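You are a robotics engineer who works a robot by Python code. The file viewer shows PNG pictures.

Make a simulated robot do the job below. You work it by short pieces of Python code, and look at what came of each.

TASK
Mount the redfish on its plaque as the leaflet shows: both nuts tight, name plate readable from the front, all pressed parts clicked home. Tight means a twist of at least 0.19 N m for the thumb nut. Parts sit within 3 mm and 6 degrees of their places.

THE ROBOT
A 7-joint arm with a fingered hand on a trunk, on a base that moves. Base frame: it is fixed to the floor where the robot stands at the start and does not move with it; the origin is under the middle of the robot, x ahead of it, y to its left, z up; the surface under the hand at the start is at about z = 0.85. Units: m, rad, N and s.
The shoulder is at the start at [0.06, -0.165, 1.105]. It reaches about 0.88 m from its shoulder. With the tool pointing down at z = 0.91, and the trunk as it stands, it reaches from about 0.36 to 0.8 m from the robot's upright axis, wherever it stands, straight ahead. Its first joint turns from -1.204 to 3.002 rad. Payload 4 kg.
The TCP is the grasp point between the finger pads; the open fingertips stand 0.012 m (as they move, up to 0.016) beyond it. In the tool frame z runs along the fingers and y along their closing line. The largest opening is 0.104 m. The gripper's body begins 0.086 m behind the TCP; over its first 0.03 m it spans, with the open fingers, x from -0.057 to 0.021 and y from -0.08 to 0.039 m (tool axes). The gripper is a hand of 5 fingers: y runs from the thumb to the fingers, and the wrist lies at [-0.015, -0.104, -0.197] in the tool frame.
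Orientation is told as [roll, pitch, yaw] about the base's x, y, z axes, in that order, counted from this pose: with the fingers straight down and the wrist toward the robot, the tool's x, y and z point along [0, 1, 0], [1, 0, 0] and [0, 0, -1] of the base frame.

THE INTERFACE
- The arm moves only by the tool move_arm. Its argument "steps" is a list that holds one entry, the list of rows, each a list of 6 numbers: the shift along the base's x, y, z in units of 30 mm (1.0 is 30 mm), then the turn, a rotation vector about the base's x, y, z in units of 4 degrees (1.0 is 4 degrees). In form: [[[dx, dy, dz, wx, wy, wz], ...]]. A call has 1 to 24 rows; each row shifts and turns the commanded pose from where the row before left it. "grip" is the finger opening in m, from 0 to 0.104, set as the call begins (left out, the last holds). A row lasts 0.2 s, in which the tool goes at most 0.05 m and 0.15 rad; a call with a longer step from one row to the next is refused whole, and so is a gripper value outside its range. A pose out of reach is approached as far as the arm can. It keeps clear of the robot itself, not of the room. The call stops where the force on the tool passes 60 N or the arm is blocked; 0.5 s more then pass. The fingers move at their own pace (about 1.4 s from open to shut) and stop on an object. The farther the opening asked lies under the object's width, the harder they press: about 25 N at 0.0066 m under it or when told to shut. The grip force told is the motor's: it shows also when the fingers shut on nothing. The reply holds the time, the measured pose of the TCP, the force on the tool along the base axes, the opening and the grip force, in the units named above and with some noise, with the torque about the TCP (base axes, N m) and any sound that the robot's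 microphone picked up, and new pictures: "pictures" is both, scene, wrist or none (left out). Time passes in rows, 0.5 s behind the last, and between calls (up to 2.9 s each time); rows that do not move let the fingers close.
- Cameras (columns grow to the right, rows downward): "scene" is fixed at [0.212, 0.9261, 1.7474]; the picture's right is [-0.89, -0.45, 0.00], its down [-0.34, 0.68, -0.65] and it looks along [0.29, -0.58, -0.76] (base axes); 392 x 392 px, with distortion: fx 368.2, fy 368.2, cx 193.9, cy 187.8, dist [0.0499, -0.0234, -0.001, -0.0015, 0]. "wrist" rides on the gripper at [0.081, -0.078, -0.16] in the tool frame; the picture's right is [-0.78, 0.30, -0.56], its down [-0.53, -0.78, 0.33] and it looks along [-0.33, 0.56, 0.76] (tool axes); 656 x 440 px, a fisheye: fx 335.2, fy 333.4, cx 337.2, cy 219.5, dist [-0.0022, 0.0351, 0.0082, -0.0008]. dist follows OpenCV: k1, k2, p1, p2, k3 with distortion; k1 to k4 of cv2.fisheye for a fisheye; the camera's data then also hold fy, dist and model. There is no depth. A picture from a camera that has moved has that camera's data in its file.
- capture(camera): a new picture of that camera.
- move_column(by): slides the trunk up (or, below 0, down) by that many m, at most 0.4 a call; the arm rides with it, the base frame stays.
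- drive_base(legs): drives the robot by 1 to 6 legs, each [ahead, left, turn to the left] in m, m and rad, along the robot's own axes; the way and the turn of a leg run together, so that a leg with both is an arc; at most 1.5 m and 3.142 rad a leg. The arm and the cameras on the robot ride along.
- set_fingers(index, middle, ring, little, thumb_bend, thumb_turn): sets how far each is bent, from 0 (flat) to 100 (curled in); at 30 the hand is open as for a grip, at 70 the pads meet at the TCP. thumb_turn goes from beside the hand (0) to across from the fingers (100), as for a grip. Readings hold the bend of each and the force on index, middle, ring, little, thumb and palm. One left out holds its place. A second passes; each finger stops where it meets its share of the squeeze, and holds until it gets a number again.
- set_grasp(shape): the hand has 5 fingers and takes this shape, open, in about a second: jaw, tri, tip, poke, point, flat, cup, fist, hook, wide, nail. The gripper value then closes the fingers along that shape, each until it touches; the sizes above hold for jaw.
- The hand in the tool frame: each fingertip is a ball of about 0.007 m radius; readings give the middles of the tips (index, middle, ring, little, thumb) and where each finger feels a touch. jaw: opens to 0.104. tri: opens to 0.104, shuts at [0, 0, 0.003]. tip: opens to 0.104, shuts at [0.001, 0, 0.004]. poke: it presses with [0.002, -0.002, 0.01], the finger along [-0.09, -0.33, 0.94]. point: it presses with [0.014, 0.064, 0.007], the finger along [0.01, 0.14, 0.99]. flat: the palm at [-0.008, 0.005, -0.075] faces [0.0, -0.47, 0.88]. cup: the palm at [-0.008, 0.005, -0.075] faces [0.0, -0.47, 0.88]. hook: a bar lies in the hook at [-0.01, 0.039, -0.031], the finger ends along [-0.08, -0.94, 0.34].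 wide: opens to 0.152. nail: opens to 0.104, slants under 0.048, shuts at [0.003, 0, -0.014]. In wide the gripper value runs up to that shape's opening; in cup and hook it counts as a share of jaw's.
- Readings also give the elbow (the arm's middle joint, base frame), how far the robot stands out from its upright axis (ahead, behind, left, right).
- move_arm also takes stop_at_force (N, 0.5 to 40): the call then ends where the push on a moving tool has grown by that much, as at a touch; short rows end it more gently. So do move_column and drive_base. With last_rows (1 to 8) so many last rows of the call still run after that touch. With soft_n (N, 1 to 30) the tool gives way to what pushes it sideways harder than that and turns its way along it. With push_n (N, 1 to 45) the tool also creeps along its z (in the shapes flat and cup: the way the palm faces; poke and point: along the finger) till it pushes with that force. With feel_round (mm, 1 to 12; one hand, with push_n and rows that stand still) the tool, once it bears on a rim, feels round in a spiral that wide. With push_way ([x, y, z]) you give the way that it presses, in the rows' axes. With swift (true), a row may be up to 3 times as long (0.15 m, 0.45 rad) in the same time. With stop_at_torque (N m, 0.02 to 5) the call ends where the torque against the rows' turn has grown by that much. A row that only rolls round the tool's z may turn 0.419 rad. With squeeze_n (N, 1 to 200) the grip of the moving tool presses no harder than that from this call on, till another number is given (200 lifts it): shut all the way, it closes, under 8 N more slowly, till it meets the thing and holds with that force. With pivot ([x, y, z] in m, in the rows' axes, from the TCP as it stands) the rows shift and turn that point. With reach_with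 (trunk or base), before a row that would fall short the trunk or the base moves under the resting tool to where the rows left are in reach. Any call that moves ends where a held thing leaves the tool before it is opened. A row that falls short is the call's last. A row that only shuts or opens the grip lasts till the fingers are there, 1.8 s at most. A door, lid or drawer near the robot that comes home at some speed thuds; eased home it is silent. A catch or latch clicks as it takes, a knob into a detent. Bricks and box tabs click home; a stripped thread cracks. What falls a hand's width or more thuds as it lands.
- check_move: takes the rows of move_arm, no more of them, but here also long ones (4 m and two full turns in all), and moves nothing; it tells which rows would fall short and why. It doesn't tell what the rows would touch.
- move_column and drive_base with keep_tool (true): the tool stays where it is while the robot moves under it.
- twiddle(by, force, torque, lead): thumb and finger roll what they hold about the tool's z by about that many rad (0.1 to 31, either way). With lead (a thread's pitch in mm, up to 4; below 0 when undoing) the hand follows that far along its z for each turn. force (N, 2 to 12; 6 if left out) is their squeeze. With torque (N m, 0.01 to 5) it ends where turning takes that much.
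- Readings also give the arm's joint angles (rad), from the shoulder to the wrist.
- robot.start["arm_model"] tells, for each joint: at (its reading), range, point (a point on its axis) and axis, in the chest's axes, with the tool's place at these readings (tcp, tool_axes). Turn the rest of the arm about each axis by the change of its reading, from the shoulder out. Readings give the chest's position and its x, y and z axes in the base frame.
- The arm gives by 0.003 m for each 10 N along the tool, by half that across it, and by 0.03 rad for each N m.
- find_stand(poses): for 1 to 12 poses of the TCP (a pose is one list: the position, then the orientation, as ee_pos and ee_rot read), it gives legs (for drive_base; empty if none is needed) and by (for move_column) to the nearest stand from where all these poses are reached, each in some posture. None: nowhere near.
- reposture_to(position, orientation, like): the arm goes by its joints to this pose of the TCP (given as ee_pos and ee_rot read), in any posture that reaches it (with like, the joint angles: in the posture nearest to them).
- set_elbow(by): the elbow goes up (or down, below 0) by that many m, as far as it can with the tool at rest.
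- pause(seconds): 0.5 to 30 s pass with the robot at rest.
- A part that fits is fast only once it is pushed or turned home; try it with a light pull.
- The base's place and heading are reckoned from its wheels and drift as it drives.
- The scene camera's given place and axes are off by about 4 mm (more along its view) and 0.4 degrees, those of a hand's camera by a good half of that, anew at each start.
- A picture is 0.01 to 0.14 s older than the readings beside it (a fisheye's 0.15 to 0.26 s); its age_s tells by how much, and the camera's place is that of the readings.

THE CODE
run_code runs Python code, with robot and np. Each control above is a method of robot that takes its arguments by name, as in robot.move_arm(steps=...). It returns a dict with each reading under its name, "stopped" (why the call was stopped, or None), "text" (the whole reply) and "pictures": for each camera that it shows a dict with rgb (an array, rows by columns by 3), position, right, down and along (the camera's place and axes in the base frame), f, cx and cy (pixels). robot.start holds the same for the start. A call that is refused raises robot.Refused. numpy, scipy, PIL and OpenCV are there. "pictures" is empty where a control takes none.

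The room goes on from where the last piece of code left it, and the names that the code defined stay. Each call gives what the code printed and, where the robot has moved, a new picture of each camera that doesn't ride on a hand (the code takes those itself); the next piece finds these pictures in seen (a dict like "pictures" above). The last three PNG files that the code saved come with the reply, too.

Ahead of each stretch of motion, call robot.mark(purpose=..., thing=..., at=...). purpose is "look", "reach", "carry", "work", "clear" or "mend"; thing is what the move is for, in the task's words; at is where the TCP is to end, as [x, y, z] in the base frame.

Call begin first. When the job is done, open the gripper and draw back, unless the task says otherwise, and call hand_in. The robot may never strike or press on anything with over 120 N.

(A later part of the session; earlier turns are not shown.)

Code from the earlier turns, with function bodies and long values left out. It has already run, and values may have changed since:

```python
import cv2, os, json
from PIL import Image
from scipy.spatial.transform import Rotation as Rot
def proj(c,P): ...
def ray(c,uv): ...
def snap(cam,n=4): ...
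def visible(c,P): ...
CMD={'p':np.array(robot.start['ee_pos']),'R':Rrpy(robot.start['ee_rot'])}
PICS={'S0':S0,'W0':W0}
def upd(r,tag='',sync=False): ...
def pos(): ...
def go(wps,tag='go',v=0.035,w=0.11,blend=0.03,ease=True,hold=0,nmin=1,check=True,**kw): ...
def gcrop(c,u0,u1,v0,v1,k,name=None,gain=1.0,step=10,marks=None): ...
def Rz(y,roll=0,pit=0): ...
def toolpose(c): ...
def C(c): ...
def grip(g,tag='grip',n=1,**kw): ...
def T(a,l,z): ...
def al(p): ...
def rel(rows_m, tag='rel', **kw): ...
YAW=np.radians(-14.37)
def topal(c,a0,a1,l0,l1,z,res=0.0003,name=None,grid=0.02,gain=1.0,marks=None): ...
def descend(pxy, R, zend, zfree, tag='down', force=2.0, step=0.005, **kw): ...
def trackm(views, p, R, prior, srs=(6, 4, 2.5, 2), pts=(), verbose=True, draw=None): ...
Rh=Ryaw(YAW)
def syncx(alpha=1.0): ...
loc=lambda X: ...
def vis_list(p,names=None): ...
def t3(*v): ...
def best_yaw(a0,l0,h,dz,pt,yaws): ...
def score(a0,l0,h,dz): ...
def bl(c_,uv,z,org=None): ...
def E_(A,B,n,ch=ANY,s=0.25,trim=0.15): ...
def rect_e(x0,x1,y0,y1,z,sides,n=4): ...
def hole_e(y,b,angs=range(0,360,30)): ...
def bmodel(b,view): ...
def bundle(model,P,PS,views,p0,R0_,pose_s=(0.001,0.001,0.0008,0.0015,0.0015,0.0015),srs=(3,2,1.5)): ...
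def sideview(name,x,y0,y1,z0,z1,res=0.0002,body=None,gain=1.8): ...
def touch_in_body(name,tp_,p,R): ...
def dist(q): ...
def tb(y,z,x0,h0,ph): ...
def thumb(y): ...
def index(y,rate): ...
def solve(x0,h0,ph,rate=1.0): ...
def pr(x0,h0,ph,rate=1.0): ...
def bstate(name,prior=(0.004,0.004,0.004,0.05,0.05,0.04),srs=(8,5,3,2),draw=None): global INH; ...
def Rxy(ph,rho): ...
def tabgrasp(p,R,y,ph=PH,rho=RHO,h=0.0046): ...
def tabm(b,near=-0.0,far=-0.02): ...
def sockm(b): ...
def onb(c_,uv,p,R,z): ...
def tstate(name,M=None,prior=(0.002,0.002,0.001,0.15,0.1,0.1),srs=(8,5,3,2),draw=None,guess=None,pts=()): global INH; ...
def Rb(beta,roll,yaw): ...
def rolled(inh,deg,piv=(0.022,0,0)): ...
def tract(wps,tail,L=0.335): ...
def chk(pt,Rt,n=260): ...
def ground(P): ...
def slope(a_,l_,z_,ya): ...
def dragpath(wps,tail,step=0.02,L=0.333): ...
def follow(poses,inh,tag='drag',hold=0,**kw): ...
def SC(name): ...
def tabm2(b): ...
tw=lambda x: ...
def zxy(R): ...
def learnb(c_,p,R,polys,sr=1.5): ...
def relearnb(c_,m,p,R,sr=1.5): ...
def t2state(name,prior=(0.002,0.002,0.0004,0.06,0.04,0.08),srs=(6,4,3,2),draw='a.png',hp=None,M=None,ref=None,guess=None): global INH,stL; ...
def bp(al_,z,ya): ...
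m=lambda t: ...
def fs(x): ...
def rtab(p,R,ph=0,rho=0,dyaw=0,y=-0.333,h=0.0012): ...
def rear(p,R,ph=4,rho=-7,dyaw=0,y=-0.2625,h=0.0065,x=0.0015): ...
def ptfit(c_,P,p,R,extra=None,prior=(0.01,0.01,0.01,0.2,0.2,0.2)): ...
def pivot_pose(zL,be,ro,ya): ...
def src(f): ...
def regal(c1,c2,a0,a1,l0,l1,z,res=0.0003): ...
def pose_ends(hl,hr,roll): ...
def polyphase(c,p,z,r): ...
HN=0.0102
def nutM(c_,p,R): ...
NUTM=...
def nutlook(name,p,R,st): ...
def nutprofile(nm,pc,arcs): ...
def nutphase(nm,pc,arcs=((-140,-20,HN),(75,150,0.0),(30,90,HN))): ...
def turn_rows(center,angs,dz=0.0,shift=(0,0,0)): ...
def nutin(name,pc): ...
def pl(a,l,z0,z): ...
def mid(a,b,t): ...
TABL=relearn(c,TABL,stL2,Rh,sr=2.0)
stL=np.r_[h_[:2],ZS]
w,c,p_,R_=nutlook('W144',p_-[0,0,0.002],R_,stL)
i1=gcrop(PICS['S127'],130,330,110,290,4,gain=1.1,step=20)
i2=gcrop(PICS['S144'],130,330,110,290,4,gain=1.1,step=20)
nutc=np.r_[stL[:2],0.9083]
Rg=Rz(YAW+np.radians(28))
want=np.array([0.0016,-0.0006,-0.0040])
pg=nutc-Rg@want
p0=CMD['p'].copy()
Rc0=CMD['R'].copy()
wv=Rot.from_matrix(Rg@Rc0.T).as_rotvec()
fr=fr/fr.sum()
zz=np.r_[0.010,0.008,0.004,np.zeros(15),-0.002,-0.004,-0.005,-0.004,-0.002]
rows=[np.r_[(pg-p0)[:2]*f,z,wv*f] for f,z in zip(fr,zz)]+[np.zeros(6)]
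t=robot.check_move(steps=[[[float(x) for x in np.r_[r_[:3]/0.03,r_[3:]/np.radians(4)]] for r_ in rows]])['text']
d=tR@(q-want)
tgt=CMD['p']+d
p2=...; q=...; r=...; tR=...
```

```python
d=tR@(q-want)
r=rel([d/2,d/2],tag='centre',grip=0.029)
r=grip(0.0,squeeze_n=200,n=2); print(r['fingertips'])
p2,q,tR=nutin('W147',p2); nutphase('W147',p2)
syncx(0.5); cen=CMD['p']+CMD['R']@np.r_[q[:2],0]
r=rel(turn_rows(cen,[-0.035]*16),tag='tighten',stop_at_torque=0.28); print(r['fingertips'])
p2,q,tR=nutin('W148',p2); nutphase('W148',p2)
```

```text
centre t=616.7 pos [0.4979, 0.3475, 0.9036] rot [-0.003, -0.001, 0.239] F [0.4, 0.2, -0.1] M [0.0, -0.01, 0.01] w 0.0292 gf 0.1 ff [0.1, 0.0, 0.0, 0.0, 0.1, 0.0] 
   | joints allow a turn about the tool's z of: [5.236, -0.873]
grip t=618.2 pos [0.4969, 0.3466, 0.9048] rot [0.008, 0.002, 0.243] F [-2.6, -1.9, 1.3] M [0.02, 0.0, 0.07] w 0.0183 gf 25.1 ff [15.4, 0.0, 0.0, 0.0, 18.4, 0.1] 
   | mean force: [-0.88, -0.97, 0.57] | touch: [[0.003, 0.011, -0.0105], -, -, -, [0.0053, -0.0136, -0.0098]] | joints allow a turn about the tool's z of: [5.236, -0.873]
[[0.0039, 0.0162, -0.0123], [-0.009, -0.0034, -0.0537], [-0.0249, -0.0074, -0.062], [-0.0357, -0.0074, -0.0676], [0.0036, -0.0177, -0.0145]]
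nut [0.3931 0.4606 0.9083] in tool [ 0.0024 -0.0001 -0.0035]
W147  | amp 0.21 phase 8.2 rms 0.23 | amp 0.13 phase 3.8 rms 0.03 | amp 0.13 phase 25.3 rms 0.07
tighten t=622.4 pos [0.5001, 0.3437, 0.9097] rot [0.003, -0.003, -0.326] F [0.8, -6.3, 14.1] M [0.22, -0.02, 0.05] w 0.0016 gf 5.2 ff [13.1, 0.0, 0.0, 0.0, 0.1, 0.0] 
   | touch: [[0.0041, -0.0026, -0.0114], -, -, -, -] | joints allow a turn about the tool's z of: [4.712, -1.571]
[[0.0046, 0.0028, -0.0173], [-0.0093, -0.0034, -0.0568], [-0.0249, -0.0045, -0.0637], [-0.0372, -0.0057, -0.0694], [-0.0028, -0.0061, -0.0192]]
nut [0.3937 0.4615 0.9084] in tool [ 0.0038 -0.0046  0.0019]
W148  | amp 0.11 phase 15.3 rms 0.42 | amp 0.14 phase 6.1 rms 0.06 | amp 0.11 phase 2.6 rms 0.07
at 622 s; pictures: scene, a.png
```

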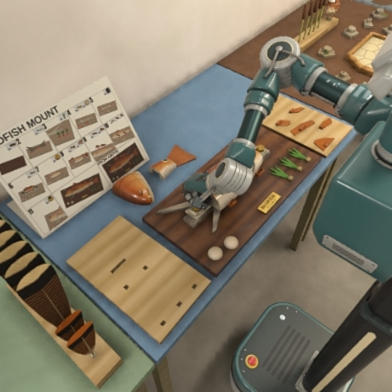

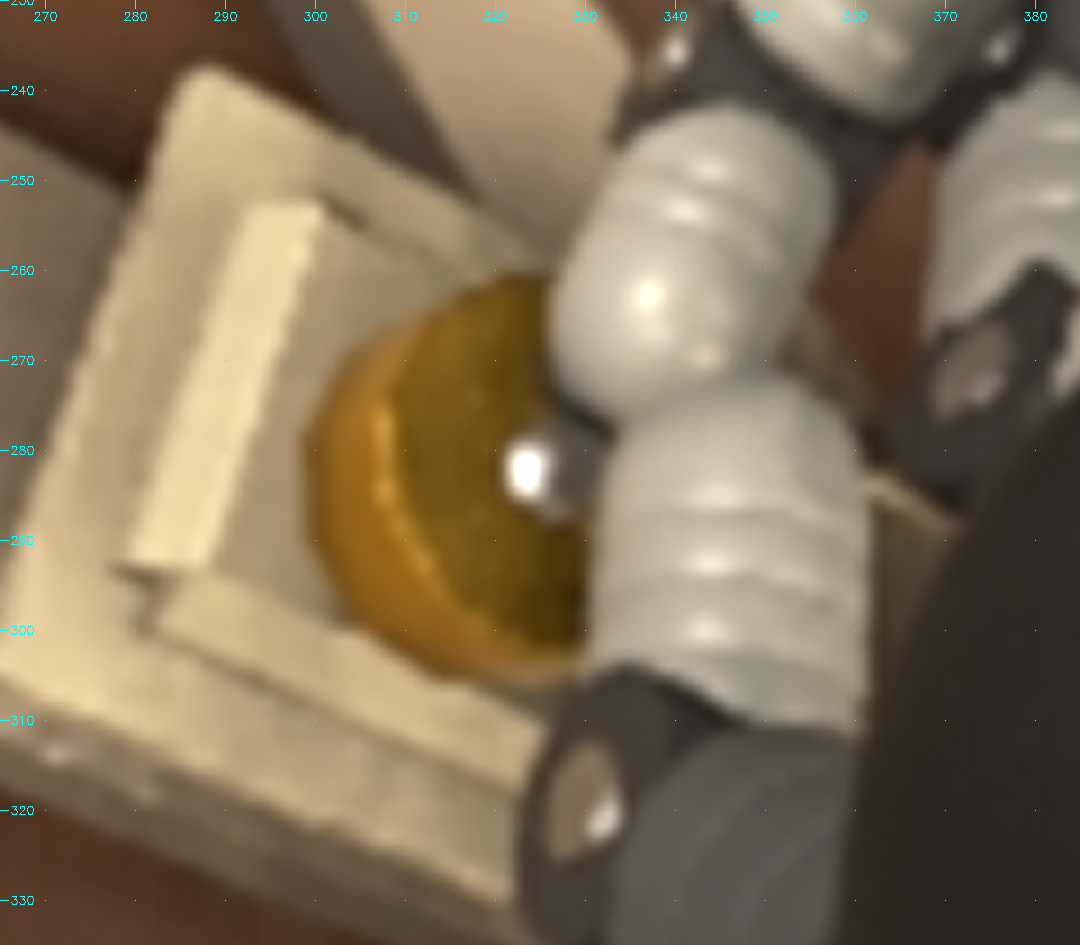

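```python
robot.mark(purpose="mend",thing="thumb nut",at=[float(x) for x in pg-[0,0,0.002]])
print(CMD['p'],pos())
r=rel([(0,0,0.004),(0,0,0.004),(0,0,0)],tag='open',grip=0.033)
nutc=T(0.3933,0.4610,0.9083); want=np.array([0.0018,-0.0008,-0.0056])
Rg=Rz(YAW+np.radians(27)); pg=nutc-Rg@want
syncx(0.7)
r=go([(pg+[0,0,0.006],Rg)],tag='back',v=0.01,w=0.14,hold=2)
p2,q,tR=nutin('W149',nutc); nutphase('W149',p2,((-175,-5,HN),(75,200,0.0)));nutphase('W146',p2,((-175,-5,HN),(75,200,0.0)))
```

```text
[0.495  0.3471 0.9041] [0.5001 0.3437 0.9097]
open t=623.5 pos [0.4966, 0.348, 0.9116] rot [0.003, -0.001, -0.324] F [-0.1, -0.1, -0.8] M [0.01, 0.0, -0.04] w 0.0335 gf 0.1 ff [0.0, 0.0, 0.1, 0.0, 0.0, 0.0] 
   | joints allow a turn about the tool's z of: [4.712, -1.396]
back t=625.1 pos [0.498, 0.3468, 0.909] rot [-0.001, 0.007, 0.224] F [-0.2, 0.0, 0.3] M [0.03, 0.02, -0.02] w 0.0337 gf 0.0 ff [0.0, 0.0, 0.0, 0.0, 0.0, 0.0] 
   | mean force: [-0.09, -0.15, -0.28] | joints allow a turn about the tool's z of: [5.236, -0.873]
   err [ 1.4 -0.6  0.3] [-0.14  0.38  0.2 ]
nut [0.394  0.4607 0.9084] in tool [ 0.0019 -0.0003  0.0011]
W149  | amp 0.08 phase 11.2 rms 0.20 | amp 0.15 phase 3.8 rms 0.09
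W146  | amp 0.17 phase 5.7 rms 0.32 | amp 0.14 phase 6.5 rms 0.09
at 625 s; pictures: scene, a.png
```

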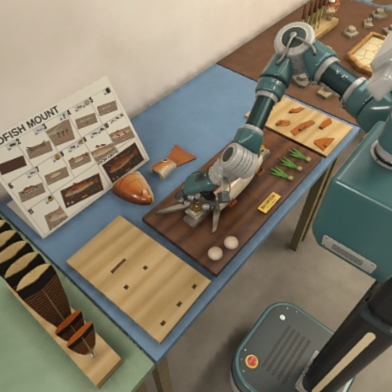

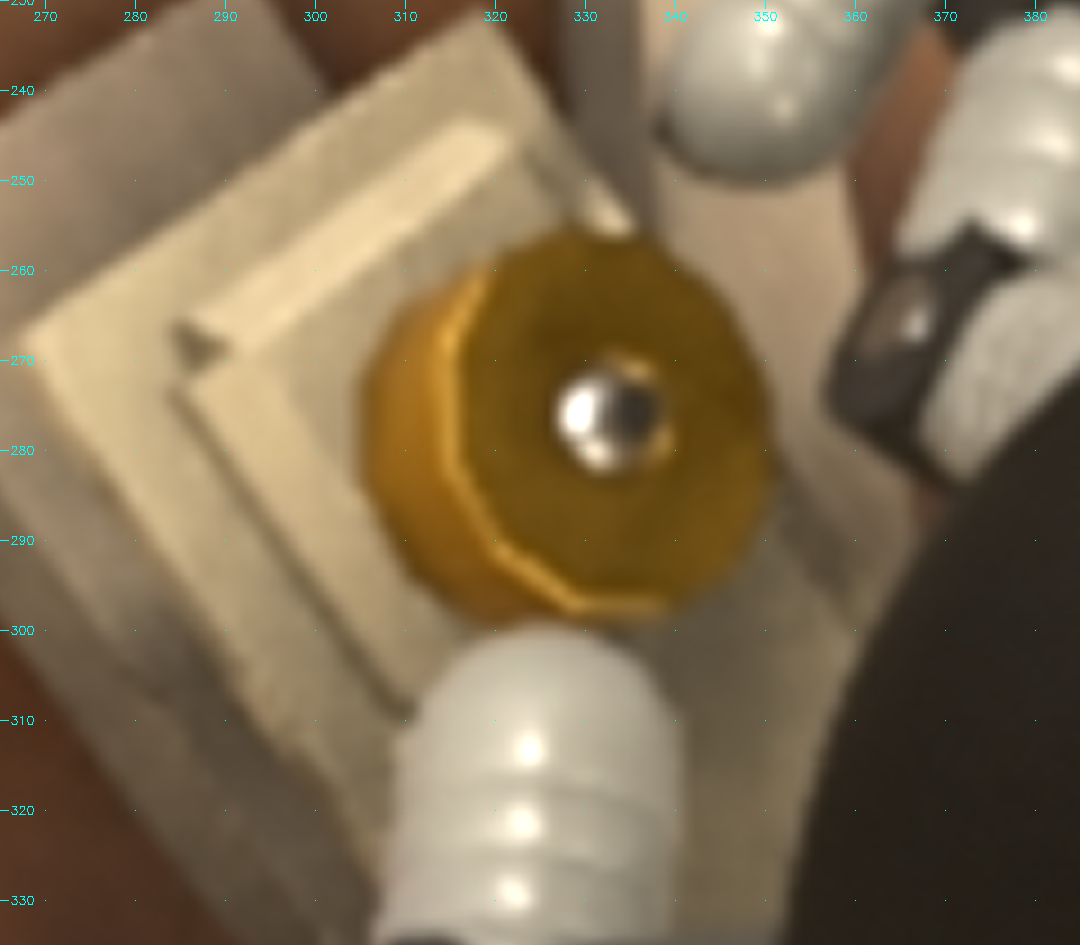

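```python
robot.mark(purpose="work",thing="thumb nut",at=[float(x) for x in pg])
r=rel([(0,0,-0.003),(0,0,-0.003),(0,0,-0.0013)],tag='down',grip=0.029)
r=grip(0.0,squeeze_n=200,n=3); print(r['fingertips'])
p2,q,tR=nutin('W150',p2); nutphase('W150',p2)
```

```text
down t=626.2 pos [0.4969, 0.3485, 0.9013] rot [0.001, 0.005, 0.221] F [-0.2, -0.7, 0.8] M [-0.02, 0.04, 0.0] w 0.0279 gf 0.2 ff [0.1, 0.0, 0.0, 0.1, 0.3, 0.0] 
   | joints allow a turn about the tool's z of: [5.236, -0.873]
grip t=627.4 pos [0.4955, 0.3475, 0.9012] rot [0.002, 0.005, 0.225] F [-3.6, -0.2, 3.6] M [-0.02, -0.02, 0.04] w 0.0238 gf 0.1 ff [0.2, 0.0, 0.1, 0.0, 0.2, 0.0] 
   | mean force: [-1.0, -0.28, 2.14] | joints allow a turn about the tool's z of: [5.236, -0.873]
[[0.0032, 0.0189, -0.0136], [-0.0089, -0.0042, -0.0472], [-0.0258, -0.0066, -0.055], [-0.037, -0.0075, -0.062], [0.0025, -0.0174, -0.015]]
nut [0.393  0.461  0.9084] in tool [ 0.0015  0.001  -0.0067]
W150  | amp 0.18 phase 25.9 rms 0.22 | amp 0.10 phase 26.6 rms 0.08 | amp 0.21 phase 21.2 rms 0.14
at 628 s; pictures: scene, a.png
```

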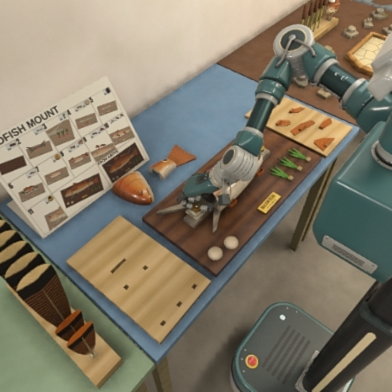

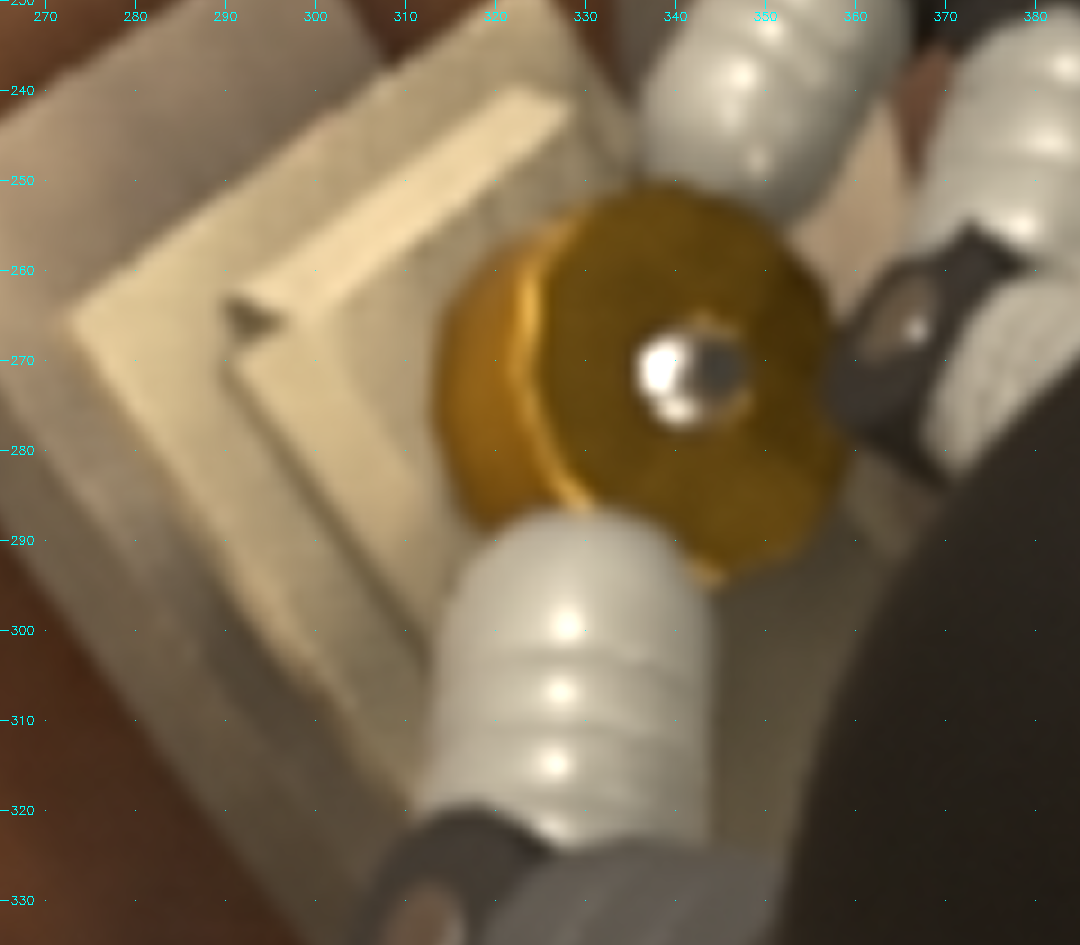

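```python
r=grip(0.0,squeeze_n=200,n=3); print(r['fingertips'])
p2,q,tR=nutin('W151',p2); nutphase('W151',p2)
```

```text
grip t=629.0 pos [0.4955, 0.3468, 0.9011] rot [0.002, 0.005, 0.227] F [-3.1, -0.9, 2.8] M [-0.02, 0.01, 0.11] w 0.0197 gf 24.6 ff [18.8, 0.0, 0.0, 0.0, 21.7, 0.0] 
   | mean force: [-2.6, -0.75, 2.69] | touch: [[-0.0013, 0.0122, -0.0082], -, -, -, [0.0034, -0.012, -0.0082]] | joints allow a turn about the tool's z of: [5.236, -0.873]
[[0.0018, 0.018, -0.0139], [-0.01, -0.0029, -0.0575], [-0.0246, -0.0062, -0.0648], [-0.0368, -0.006, -0.0693], [0.0025, -0.0174, -0.015]]
nut [0.3928 0.4612 0.9083] in tool [ 0.0022  0.0003 -0.0067]
W151  | amp 0.12 phase 27.9 rms 0.19 | amp 0.12 phase 26.2 rms 0.08 | amp 0.17 phase 19.7 rms 0.07
at 629 s; pictures: scene, a.png
```

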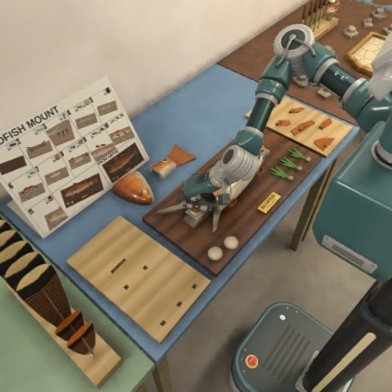

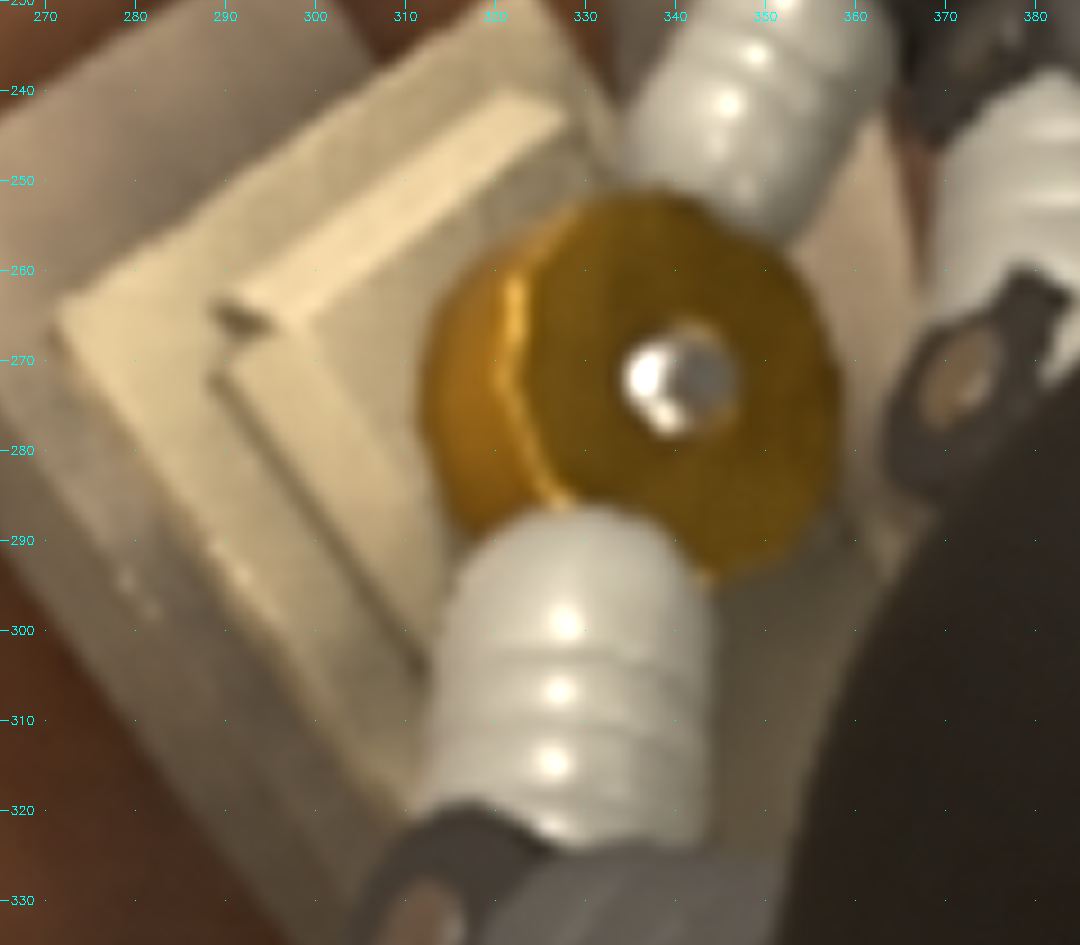

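```python
cen=CMD['p']+CMD['R']@np.r_[q[:2],0]
r=rel(turn_rows(cen,[-0.035]*15,dz=0.0003),tag='tighten',stop_at_torque=0.19); print(r['fingertips'])
p2,q,tR=nutin('W152',p2); nutphase('W152',p2)
```

```text
tighten t=631.1 pos [0.4961, 0.3508, 0.9069] rot [0.006, 0.0, 0.002] F [-1.9, 3.8, 0.3] M [-0.03, 0.05, 0.27] w 0.0142 gf 24.7 ff [24.4, 0.0, 0.0, 0.0, 28.8, 0.0] STOP:stopped in row 9: the torque grew by the amount asked; the commanded pose is now the measured one
   | touch: [[0.0002, 0.0114, -0.0081], -, -, -, [-0.0038, -0.0121, -0.0104]] | joints allow a turn about the tool's z of: [5.061, -1.222] | stopped in row 9: the torque grew by the amount asked; the commanded pose is now the measured one
[[0.0033, 0.0144, -0.0137], [-0.0094, -0.003, -0.0595], [-0.025, -0.0045, -0.066], [-0.0368, -0.0052, -0.0709], [-0.0029, -0.0128, -0.0157]]
nut [0.3929 0.4618 0.9084] in tool [-0.0015 -0.0003 -0.0008]
W152  | amp 0.09 phase 20.5 rms 0.31 | amp 0.17 phase 21.1 rms 0.07 | amp 0.07 phase 2.7 rms 0.38
at 631 s; pictures: scene, a.png
```

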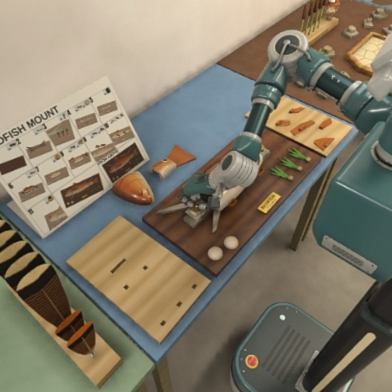

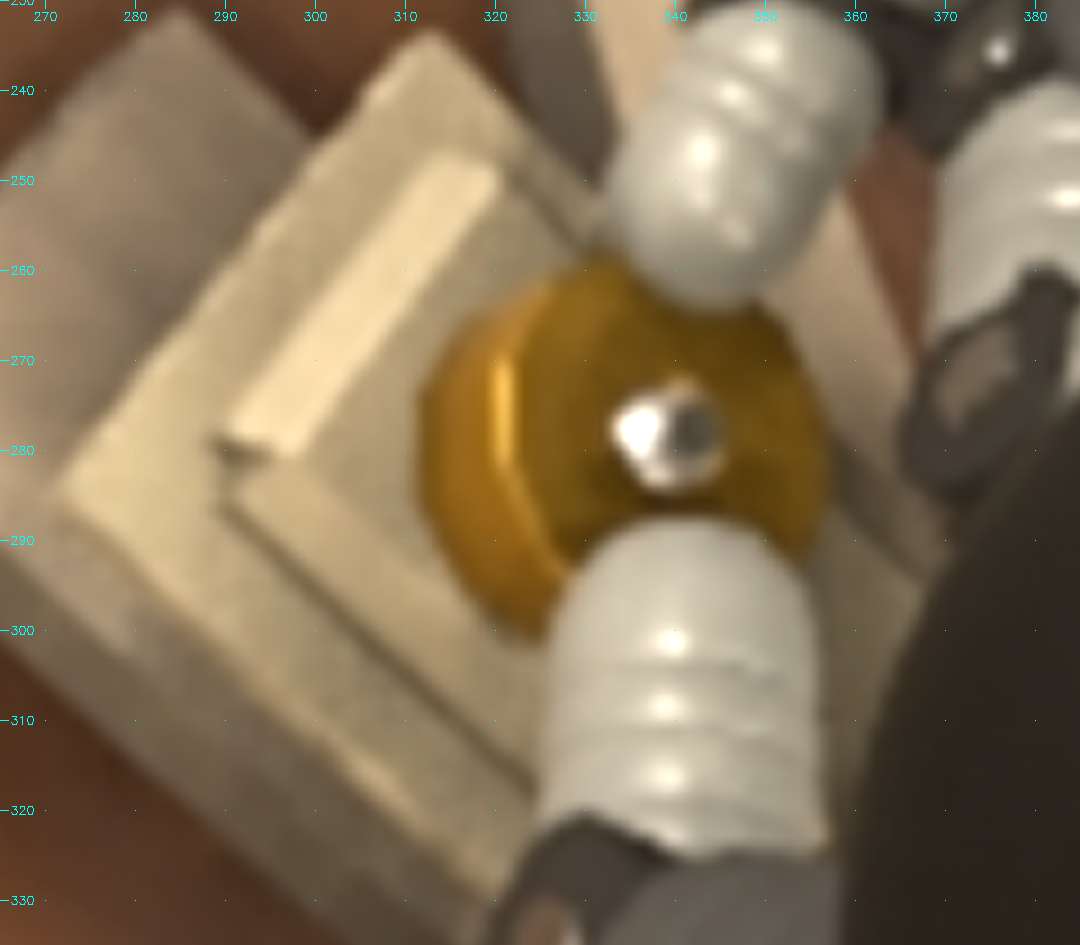

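```python
def nuttop(names,pc,gain=1.5):
    ims=[]
    for nm in names:
        w_=PICS[nm]; c_=C(w_); tp,tR=toolpose(w_)
        Rn_=tR@np.array([[0,1,0],[1,0,0],[0,0,-1.]])
        p2,R2=trackm([(c_,NUTM)],pc,Rn_,(0.003,0.003,0.0003,0.005,0.005,0.001),srs=(4,3,2,1.5),verbose=False)
        q=al(p2); res=0.00008; im=topal(c_,q[0]-0.02,q[0]+0.016,q[1]-0.016,q[1]+0.02,p2[2]+HN,res=res,grid=0,gain=gain).copy(); o=np.array([0.02,0.016])/res
        for a_ in range(0,360,10):
            d_=np.array([-np.sin(np.radians(a_)),-np.cos(np.radians(a_))]); x0=o+d_*0.008/res; x1=o+d_*(0.009 if a_%30 else 0.010)/res
            cv2.line(im,tuple(int(x) for x in x0),tuple(int(x) for x in x1),(0,255,255) if a_%30 else (255,255,255),1)
        cv2.putText(im,nm,(5,20),0,0.6,(255,0,255),2); ims.append(im[:448,:448])
    while len(ims)%3: ims.append(ims[0]*0)
    return np.vstack([np.hstack(ims[i:i+3]) for i in range(0,len(ims),3)])
Image.fromarray(nuttop(['W146','W148','W149','W150','W151','W152'],nutc)).save('a.png')
```

```text
at 631 s; pictures: a.png
```

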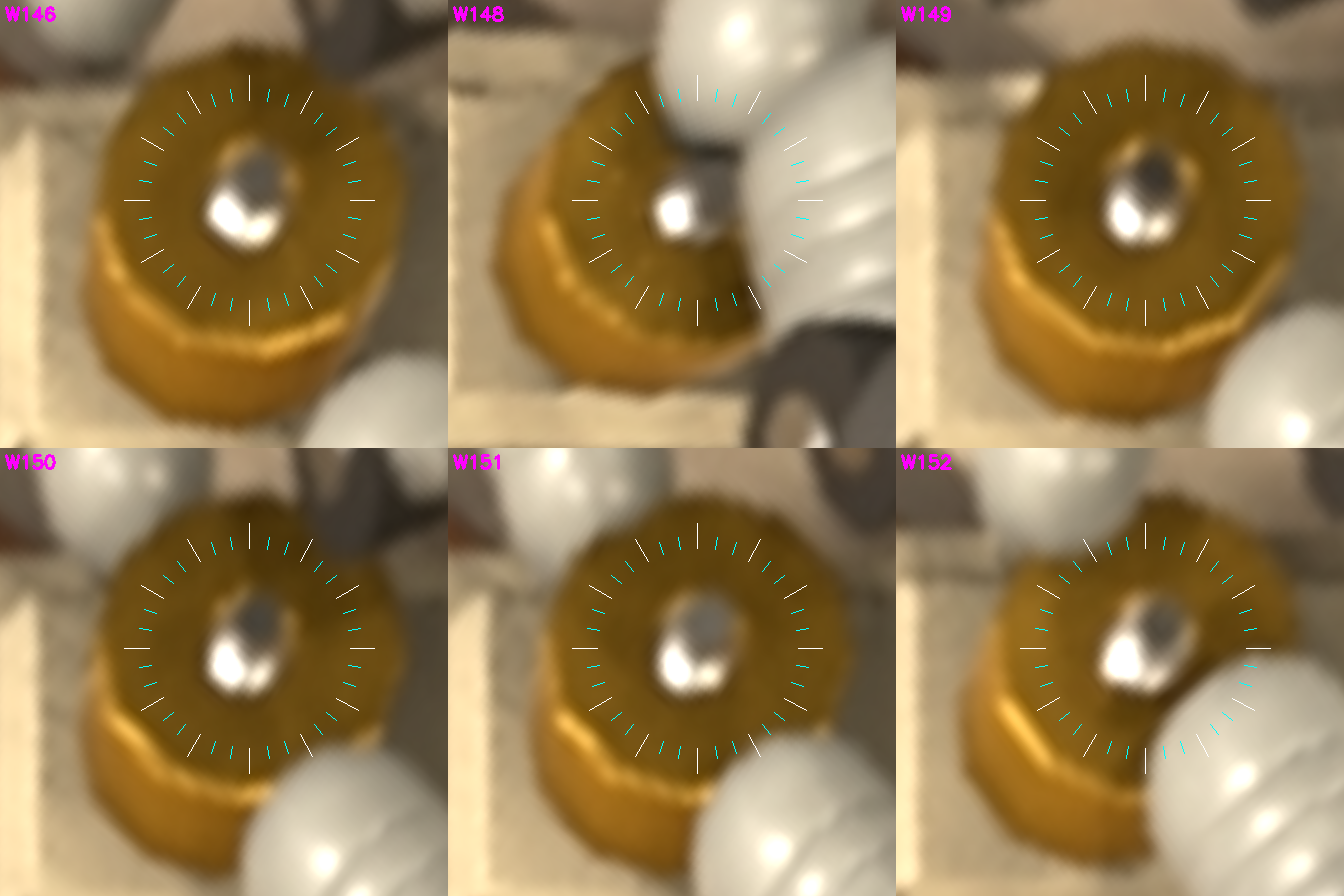

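```python
r=upd(robot.pause(seconds=0.5),'hold'); print(r['fingertips'])
p2,q,tR=nutin('W153',p2); nutphase('W153',p2)
```

```text
hold t=631.6 pos [0.4961, 0.3508, 0.9069] rot [0.006, 0.0, 0.002] F [-2.1, 4.1, 0.4] M [0.0, 0.0, 0.25] w 0.0142 gf 24.8 ff [24.8, 0.1, 0.0, 0.0, 28.3, 0.0] 
   | mean force: [-2.05, 3.39, 0.87] | touch: [[-0.001, 0.0107, -0.0083], -, -, -, [-0.0031, -0.0117, -0.0115]]
[[0.0033, 0.0144, -0.0137], [-0.0094, -0.003, -0.0595], [-0.025, -0.0045, -0.066], [-0.0368, -0.0052, -0.0709], [-0.0029, -0.0128, -0.0157]]
nut [0.3929 0.4619 0.9084] in tool [-0.0014 -0.0003 -0.0008]
W153  | amp 0.12 phase 18.8 rms 0.24 | amp 0.15 phase 21.1 rms 0.07 | amp 0.17 phase 18.5 rms 0.35
at 632 s; pictures: scene, a.png
```

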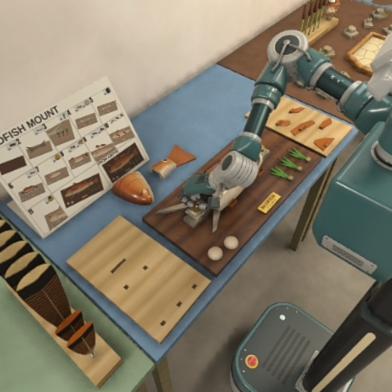

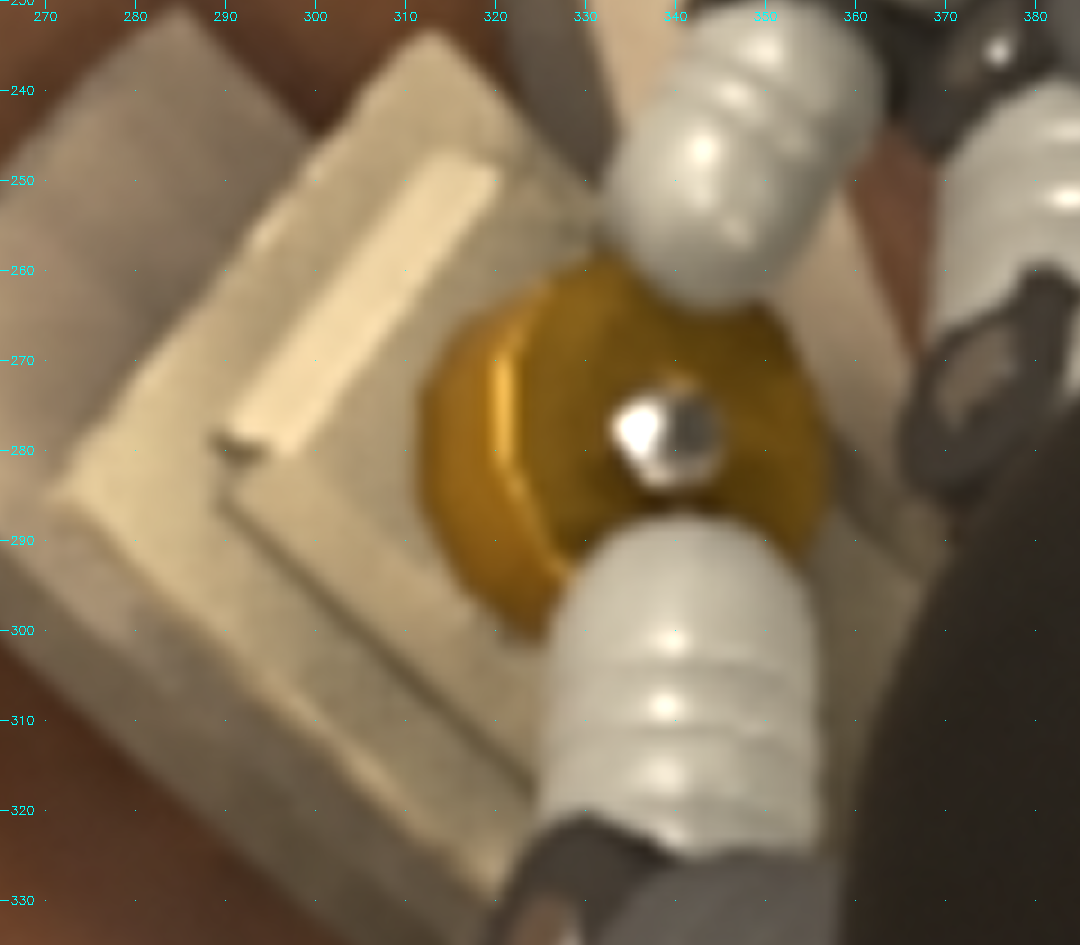

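```python
for nm in ('W142','W143','W149','W151','W153'):
    c_=C(nm); tp_,tR_=toolpose(PICS[nm]); Rn_=tR_@np.array([[0,1,0],[1,0,0],[0,0,-1.]])
    pn,_=trackm([(c_,NUTM)],nutc,Rn_,(0.003,0.003,0.0001,0.005,0.005,0.001),srs=(5,3,2,1.5),verbose=False)
    hh,_=trackm([(c_,TABL)],nutc,Rh,(0.002,0.002,0.0001,0.001,0.001,0.001),srs=(4,2.5,2),verbose=False)
    v=ray(c_,proj(c_,hh))[0]; s_=v[:2]/-v[2]; dd=(pn-hh)[:2]; print(nm,al(pn-hh)*1e3,'gap %.1f'%(1e3*dd@s_/(s_@s_)))
ims=[]
for nm in ('W100','W98','W93','W113','W114','W1'):
    c_=C(nm); uv=proj(c_,T(0.607,0.35,0.865)); print(nm,uv,al(np.array(c_['position'])))
    u0,v0=int(np.clip(uv[0]-80,0,496)),int(np.clip(uv[1]-70,0,300)); im=gcrop(c_,u0,u0+160,v0,v0+140,3,gain=1.2,step=20); cv2.putText(im,nm,(30,40),0,0.7,(255,0,255),2); ims.append(im)
Image.fromarray(np.vstack([np.hstack(ims[:3]),np.hstack(ims[3:])])).save('a.png')
print([k for k in PICS][:45])
```

```text
W142 [ 2.9612 -0.754   0.022 ] gap 4.4
W143 [ 0.9455 -0.3877  0.0193] gap 1.5
W149 [0.2518 1.4298 0.    ] gap -0.3
W151 [1.7196 1.6331 0.0216] gap 1.6
W153 [1.4836 1.1951 0.014 ] gap 0.9
W100 [573.1476 219.0038] [0.4191 0.5246 1.1077]
W98 [328.5013 154.1527] [0.5406 0.383  1.1166]
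W93 [323.5346 180.8334] [0.5193 0.4242 1.0637]
W113 [297.6957 114.7353] [0.4117 0.2808 1.0613]
W114 [267.1609  41.3465] [0.3421 0.3013 1.0772]
W1 [237.7521 428.1318] [0.4952 0.3916 1.18  ]
['S0', 'W0', 'W1', 'W2', 'W3', 'W4', 'W5', 'S1', 'W6', 'S2', 'W7', 'W8', 'W9', 'S3', 'W10', 'S4', 'W11', 'W12', 'S5', 'W13', 'W14', 'S6', 'W15', 'W16', 'W17', 'W18', 'W19', 'W20', 'W21', 'S7', 'W22', 'W23', 'W24', 'W25', 'S8', 'W26', 'W27', 'W28', 'W29', 'W30', 'W31', 'W32', 'W33', 'W34', 'W35']
at 632 s; pictures: a.png
```

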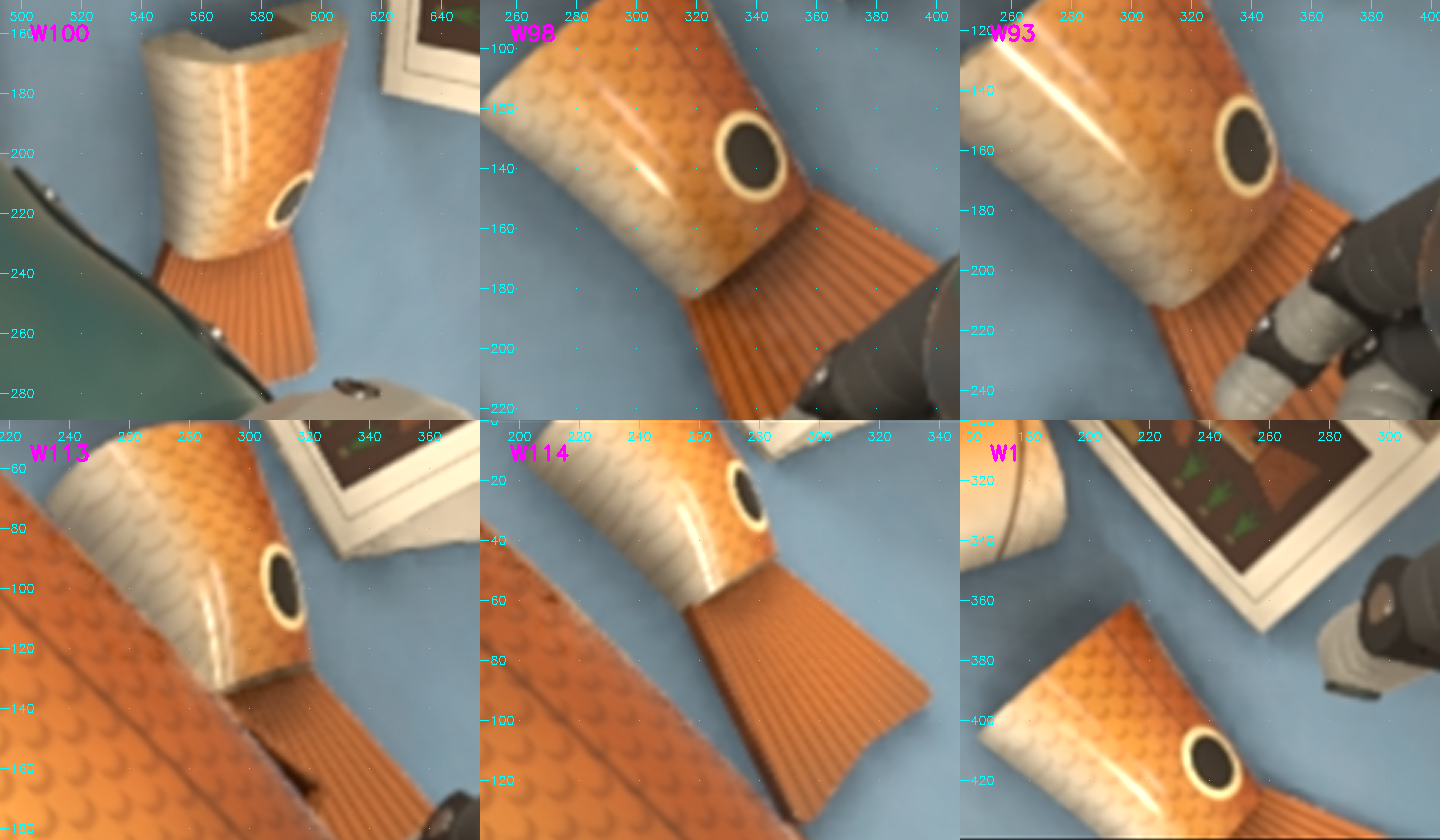

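```python
i1=gcrop(C('W100'),530,625,135,195,11,gain=1.5,step=5)
i2=gcrop(PICS['S114'],140,200,138,184,14,gain=1.3,step=5)
Image.fromarray(i1).save('a.png'); Image.fromarray(i2).save('b.png')
for k in PICS:
    if k[0]=='W' and int(k[1:])>=84:
        c_=C(k); P=np.array([T(0.607,0.41,0.865),T(0.607,0.26,0.857)]); uv=proj(c_,P)
        if (uv[0,0]>5)&(uv[0,0]<650)&(uv[0,1]>5)&(uv[0,1]<435): print(k,uv.round().tolist(),al(np.array(c_['position'])).round(3),visible(c_,P))
```

```text
W84 [[39.0, 7.0], [209.0, 139.0]] [0.544 0.233 1.056] [ True  True]
W85 [[43.0, 8.0], [212.0, 140.0]] [0.542 0.235 1.058] [ True  True]
W86 [[43.0, 14.0], [209.0, 143.0]] [0.543 0.234 1.064] [ True  True]
W87 [[45.0, 17.0], [209.0, 144.0]] [0.544 0.235 1.066] [ True  True]
W88 [[48.0, 19.0], [209.0, 145.0]] [0.544 0.233 1.07 ] [ True  True]
W89 [[46.0, 19.0], [209.0, 146.0]] [0.544 0.234 1.069] [ True  True]
W93 [[268.0, 113.0], [384.0, 262.0]] [0.519 0.424 1.064] [ True  True]
W94 [[287.0, 76.0], [408.0, 247.0]] [0.507 0.414 1.036] [ True  True]
W95 [[288.0, 77.0], [408.0, 248.0]] [0.508 0.414 1.036] [ True  True]
W96 [[279.0, 81.0], [397.0, 244.0]] [0.507 0.414 1.049] [ True  True]
W97 [[278.0, 82.0], [396.0, 245.0]] [0.509 0.414 1.049] [ True  True]
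W98 [[279.0, 96.0], [391.0, 234.0]] [0.541 0.383 1.117] [ True False]
W99 [[512.0, 63.0], [528.0, 226.0]] [0.478 0.416 1.125] [ True  True]
W100 [[575.0, 161.0], [562.0, 285.0]] [0.419 0.525 1.108] [ True False]
W101 [[587.0, 182.0], [561.0, 297.0]] [0.438 0.56  1.061] [ True False]
W102 [[588.0, 185.0], [562.0, 298.0]] [0.436 0.564 1.061] [ True False]
W103 [[588.0, 187.0], [561.0, 298.0]] [0.432 0.568 1.063] [ True False]
W104 [[588.0, 189.0], [562.0, 299.0]] [0.43  0.571 1.064] [ True False]
W105 [[593.0, 209.0], [567.0, 309.0]] [0.425 0.596 1.078] [ True False]
W106 [[596.0, 206.0], [567.0, 305.0]] [0.421 0.598 1.062] [ True False]
W107 [[597.0, 207.0], [567.0, 304.0]] [0.42  0.601 1.054] [ True False]
W108 [[606.0, 224.0], [574.0, 313.0]] [0.407 0.624 1.05 ] [ True False]
W109 [[255.0, 92.0], [321.0, 235.0]] [0.478 0.284 1.14 ] [ True  True]
W110 [[297.0, 38.0], [382.0, 207.0]] [0.45  0.278 1.055] [ True False]
W111 [[297.0, 38.0], [381.0, 207.0]] [0.45  0.278 1.055] [ True False]
W112 [[267.0, 58.0], [341.0, 212.0]] [0.412 0.281 1.061] [ True  True]
W113 [[267.0, 58.0], [341.0, 212.0]] [0.412 0.281 1.061] [ True  True]
W139 [[430.0, 215.0], [483.0, 308.0]] [0.288 0.498 1.101] [False False]
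W140 [[439.0, 215.0], [492.0, 311.0]] [0.291 0.5   1.083] [False False]
W141 [[444.0, 211.0], [497.0, 308.0]] [0.289 0.499 1.076] [False False]
W142 [[449.0, 209.0], [502.0, 308.0]] [0.289 0.499 1.068] [False False]
W143 [[449.0, 208.0], [501.0, 307.0]] [0.29  0.5   1.067] [False False]
W145 [[442.0, 223.0], [492.0, 321.0]] [0.286 0.492 1.086] [False False]
W146 [[454.0, 219.0], [504.0, 320.0]] [0.287 0.494 1.066] [False False]
W147 [[455.0, 216.0], [506.0, 318.0]] [0.29  0.49  1.067] [False False]
W148 [[388.0, 131.0], [467.0, 202.0]] [0.326 0.541 1.072] [ True False]
W149 [[450.0, 216.0], [501.0, 316.0]] [0.291 0.494 1.072] [False False]
W150 [[456.0, 212.0], [507.0, 314.0]] [0.289 0.495 1.064] [False False]
W151 [[456.0, 213.0], [507.0, 315.0]] [0.29  0.494 1.064] [False False]
W152 [[434.0, 180.0], [497.0, 268.0]] [0.299 0.519 1.07 ] [False False]
W153 [[434.0, 180.0], [497.0, 268.0]] [0.299 0.519 1.07 ] [False False]
at 632 s; pictures: a.png, b.png
```

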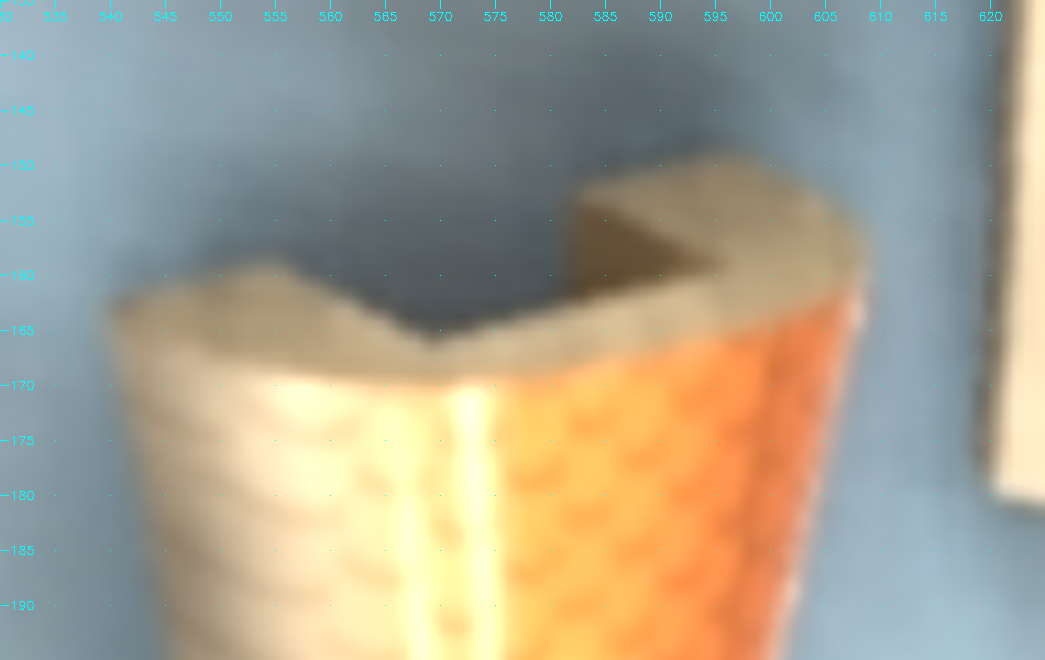

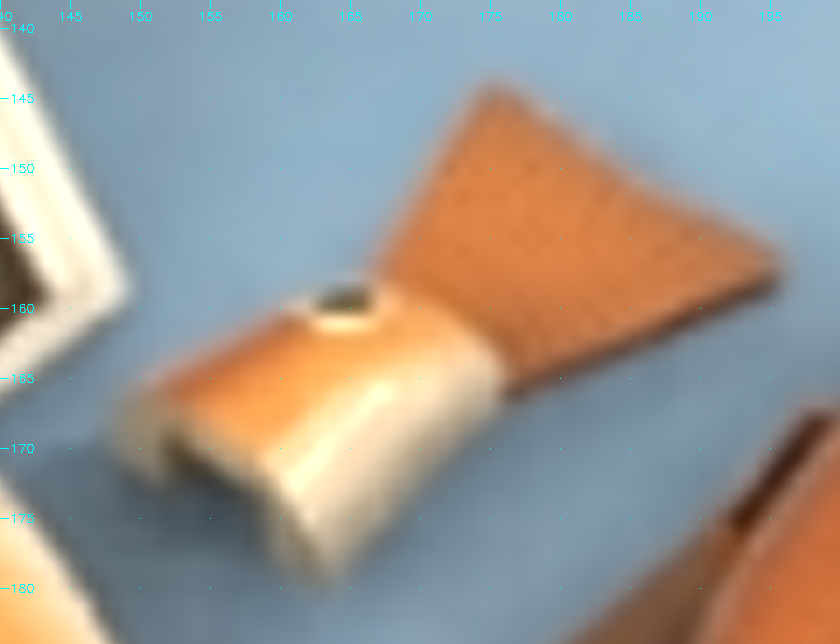

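```python
gcrop(C('W109'),215,365,50,260,4.6,'a.png',gain=1.3,step=10)
gcrop(C('W99'),460,580,35,255,4.4,'b.png',gain=1.3,step=10)
gcrop(C('W105'),535,640,180,320,7,'c.png',gain=1.4,step=5);
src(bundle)
```

```text
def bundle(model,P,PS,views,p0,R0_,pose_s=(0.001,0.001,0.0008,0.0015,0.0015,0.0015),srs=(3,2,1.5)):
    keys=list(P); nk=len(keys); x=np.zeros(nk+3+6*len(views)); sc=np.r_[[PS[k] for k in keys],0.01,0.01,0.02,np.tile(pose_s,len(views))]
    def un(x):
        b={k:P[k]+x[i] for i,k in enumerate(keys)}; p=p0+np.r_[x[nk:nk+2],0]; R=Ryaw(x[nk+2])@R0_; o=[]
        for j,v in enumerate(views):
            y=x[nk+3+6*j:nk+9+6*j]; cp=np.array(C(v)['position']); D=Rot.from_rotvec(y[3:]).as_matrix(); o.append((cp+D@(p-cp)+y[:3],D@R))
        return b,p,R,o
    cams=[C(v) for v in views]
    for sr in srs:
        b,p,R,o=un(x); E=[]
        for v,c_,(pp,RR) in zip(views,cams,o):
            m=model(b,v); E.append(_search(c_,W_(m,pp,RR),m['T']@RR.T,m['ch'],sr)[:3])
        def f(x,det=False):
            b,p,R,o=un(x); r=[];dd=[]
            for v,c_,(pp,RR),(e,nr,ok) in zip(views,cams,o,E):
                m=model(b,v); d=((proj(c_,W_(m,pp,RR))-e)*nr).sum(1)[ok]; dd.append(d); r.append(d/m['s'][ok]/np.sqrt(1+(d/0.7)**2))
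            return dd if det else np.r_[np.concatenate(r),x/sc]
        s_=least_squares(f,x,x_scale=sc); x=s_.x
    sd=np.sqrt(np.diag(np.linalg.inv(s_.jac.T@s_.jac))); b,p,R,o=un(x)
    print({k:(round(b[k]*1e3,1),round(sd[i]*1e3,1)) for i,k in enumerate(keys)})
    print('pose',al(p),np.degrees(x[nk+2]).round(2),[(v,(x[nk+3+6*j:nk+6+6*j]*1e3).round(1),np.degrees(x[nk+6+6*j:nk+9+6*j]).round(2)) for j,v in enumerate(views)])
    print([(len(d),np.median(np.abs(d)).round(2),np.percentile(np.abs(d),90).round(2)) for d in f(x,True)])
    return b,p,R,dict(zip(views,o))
at 632 s; pictures: a.png, b.png, c.png
```

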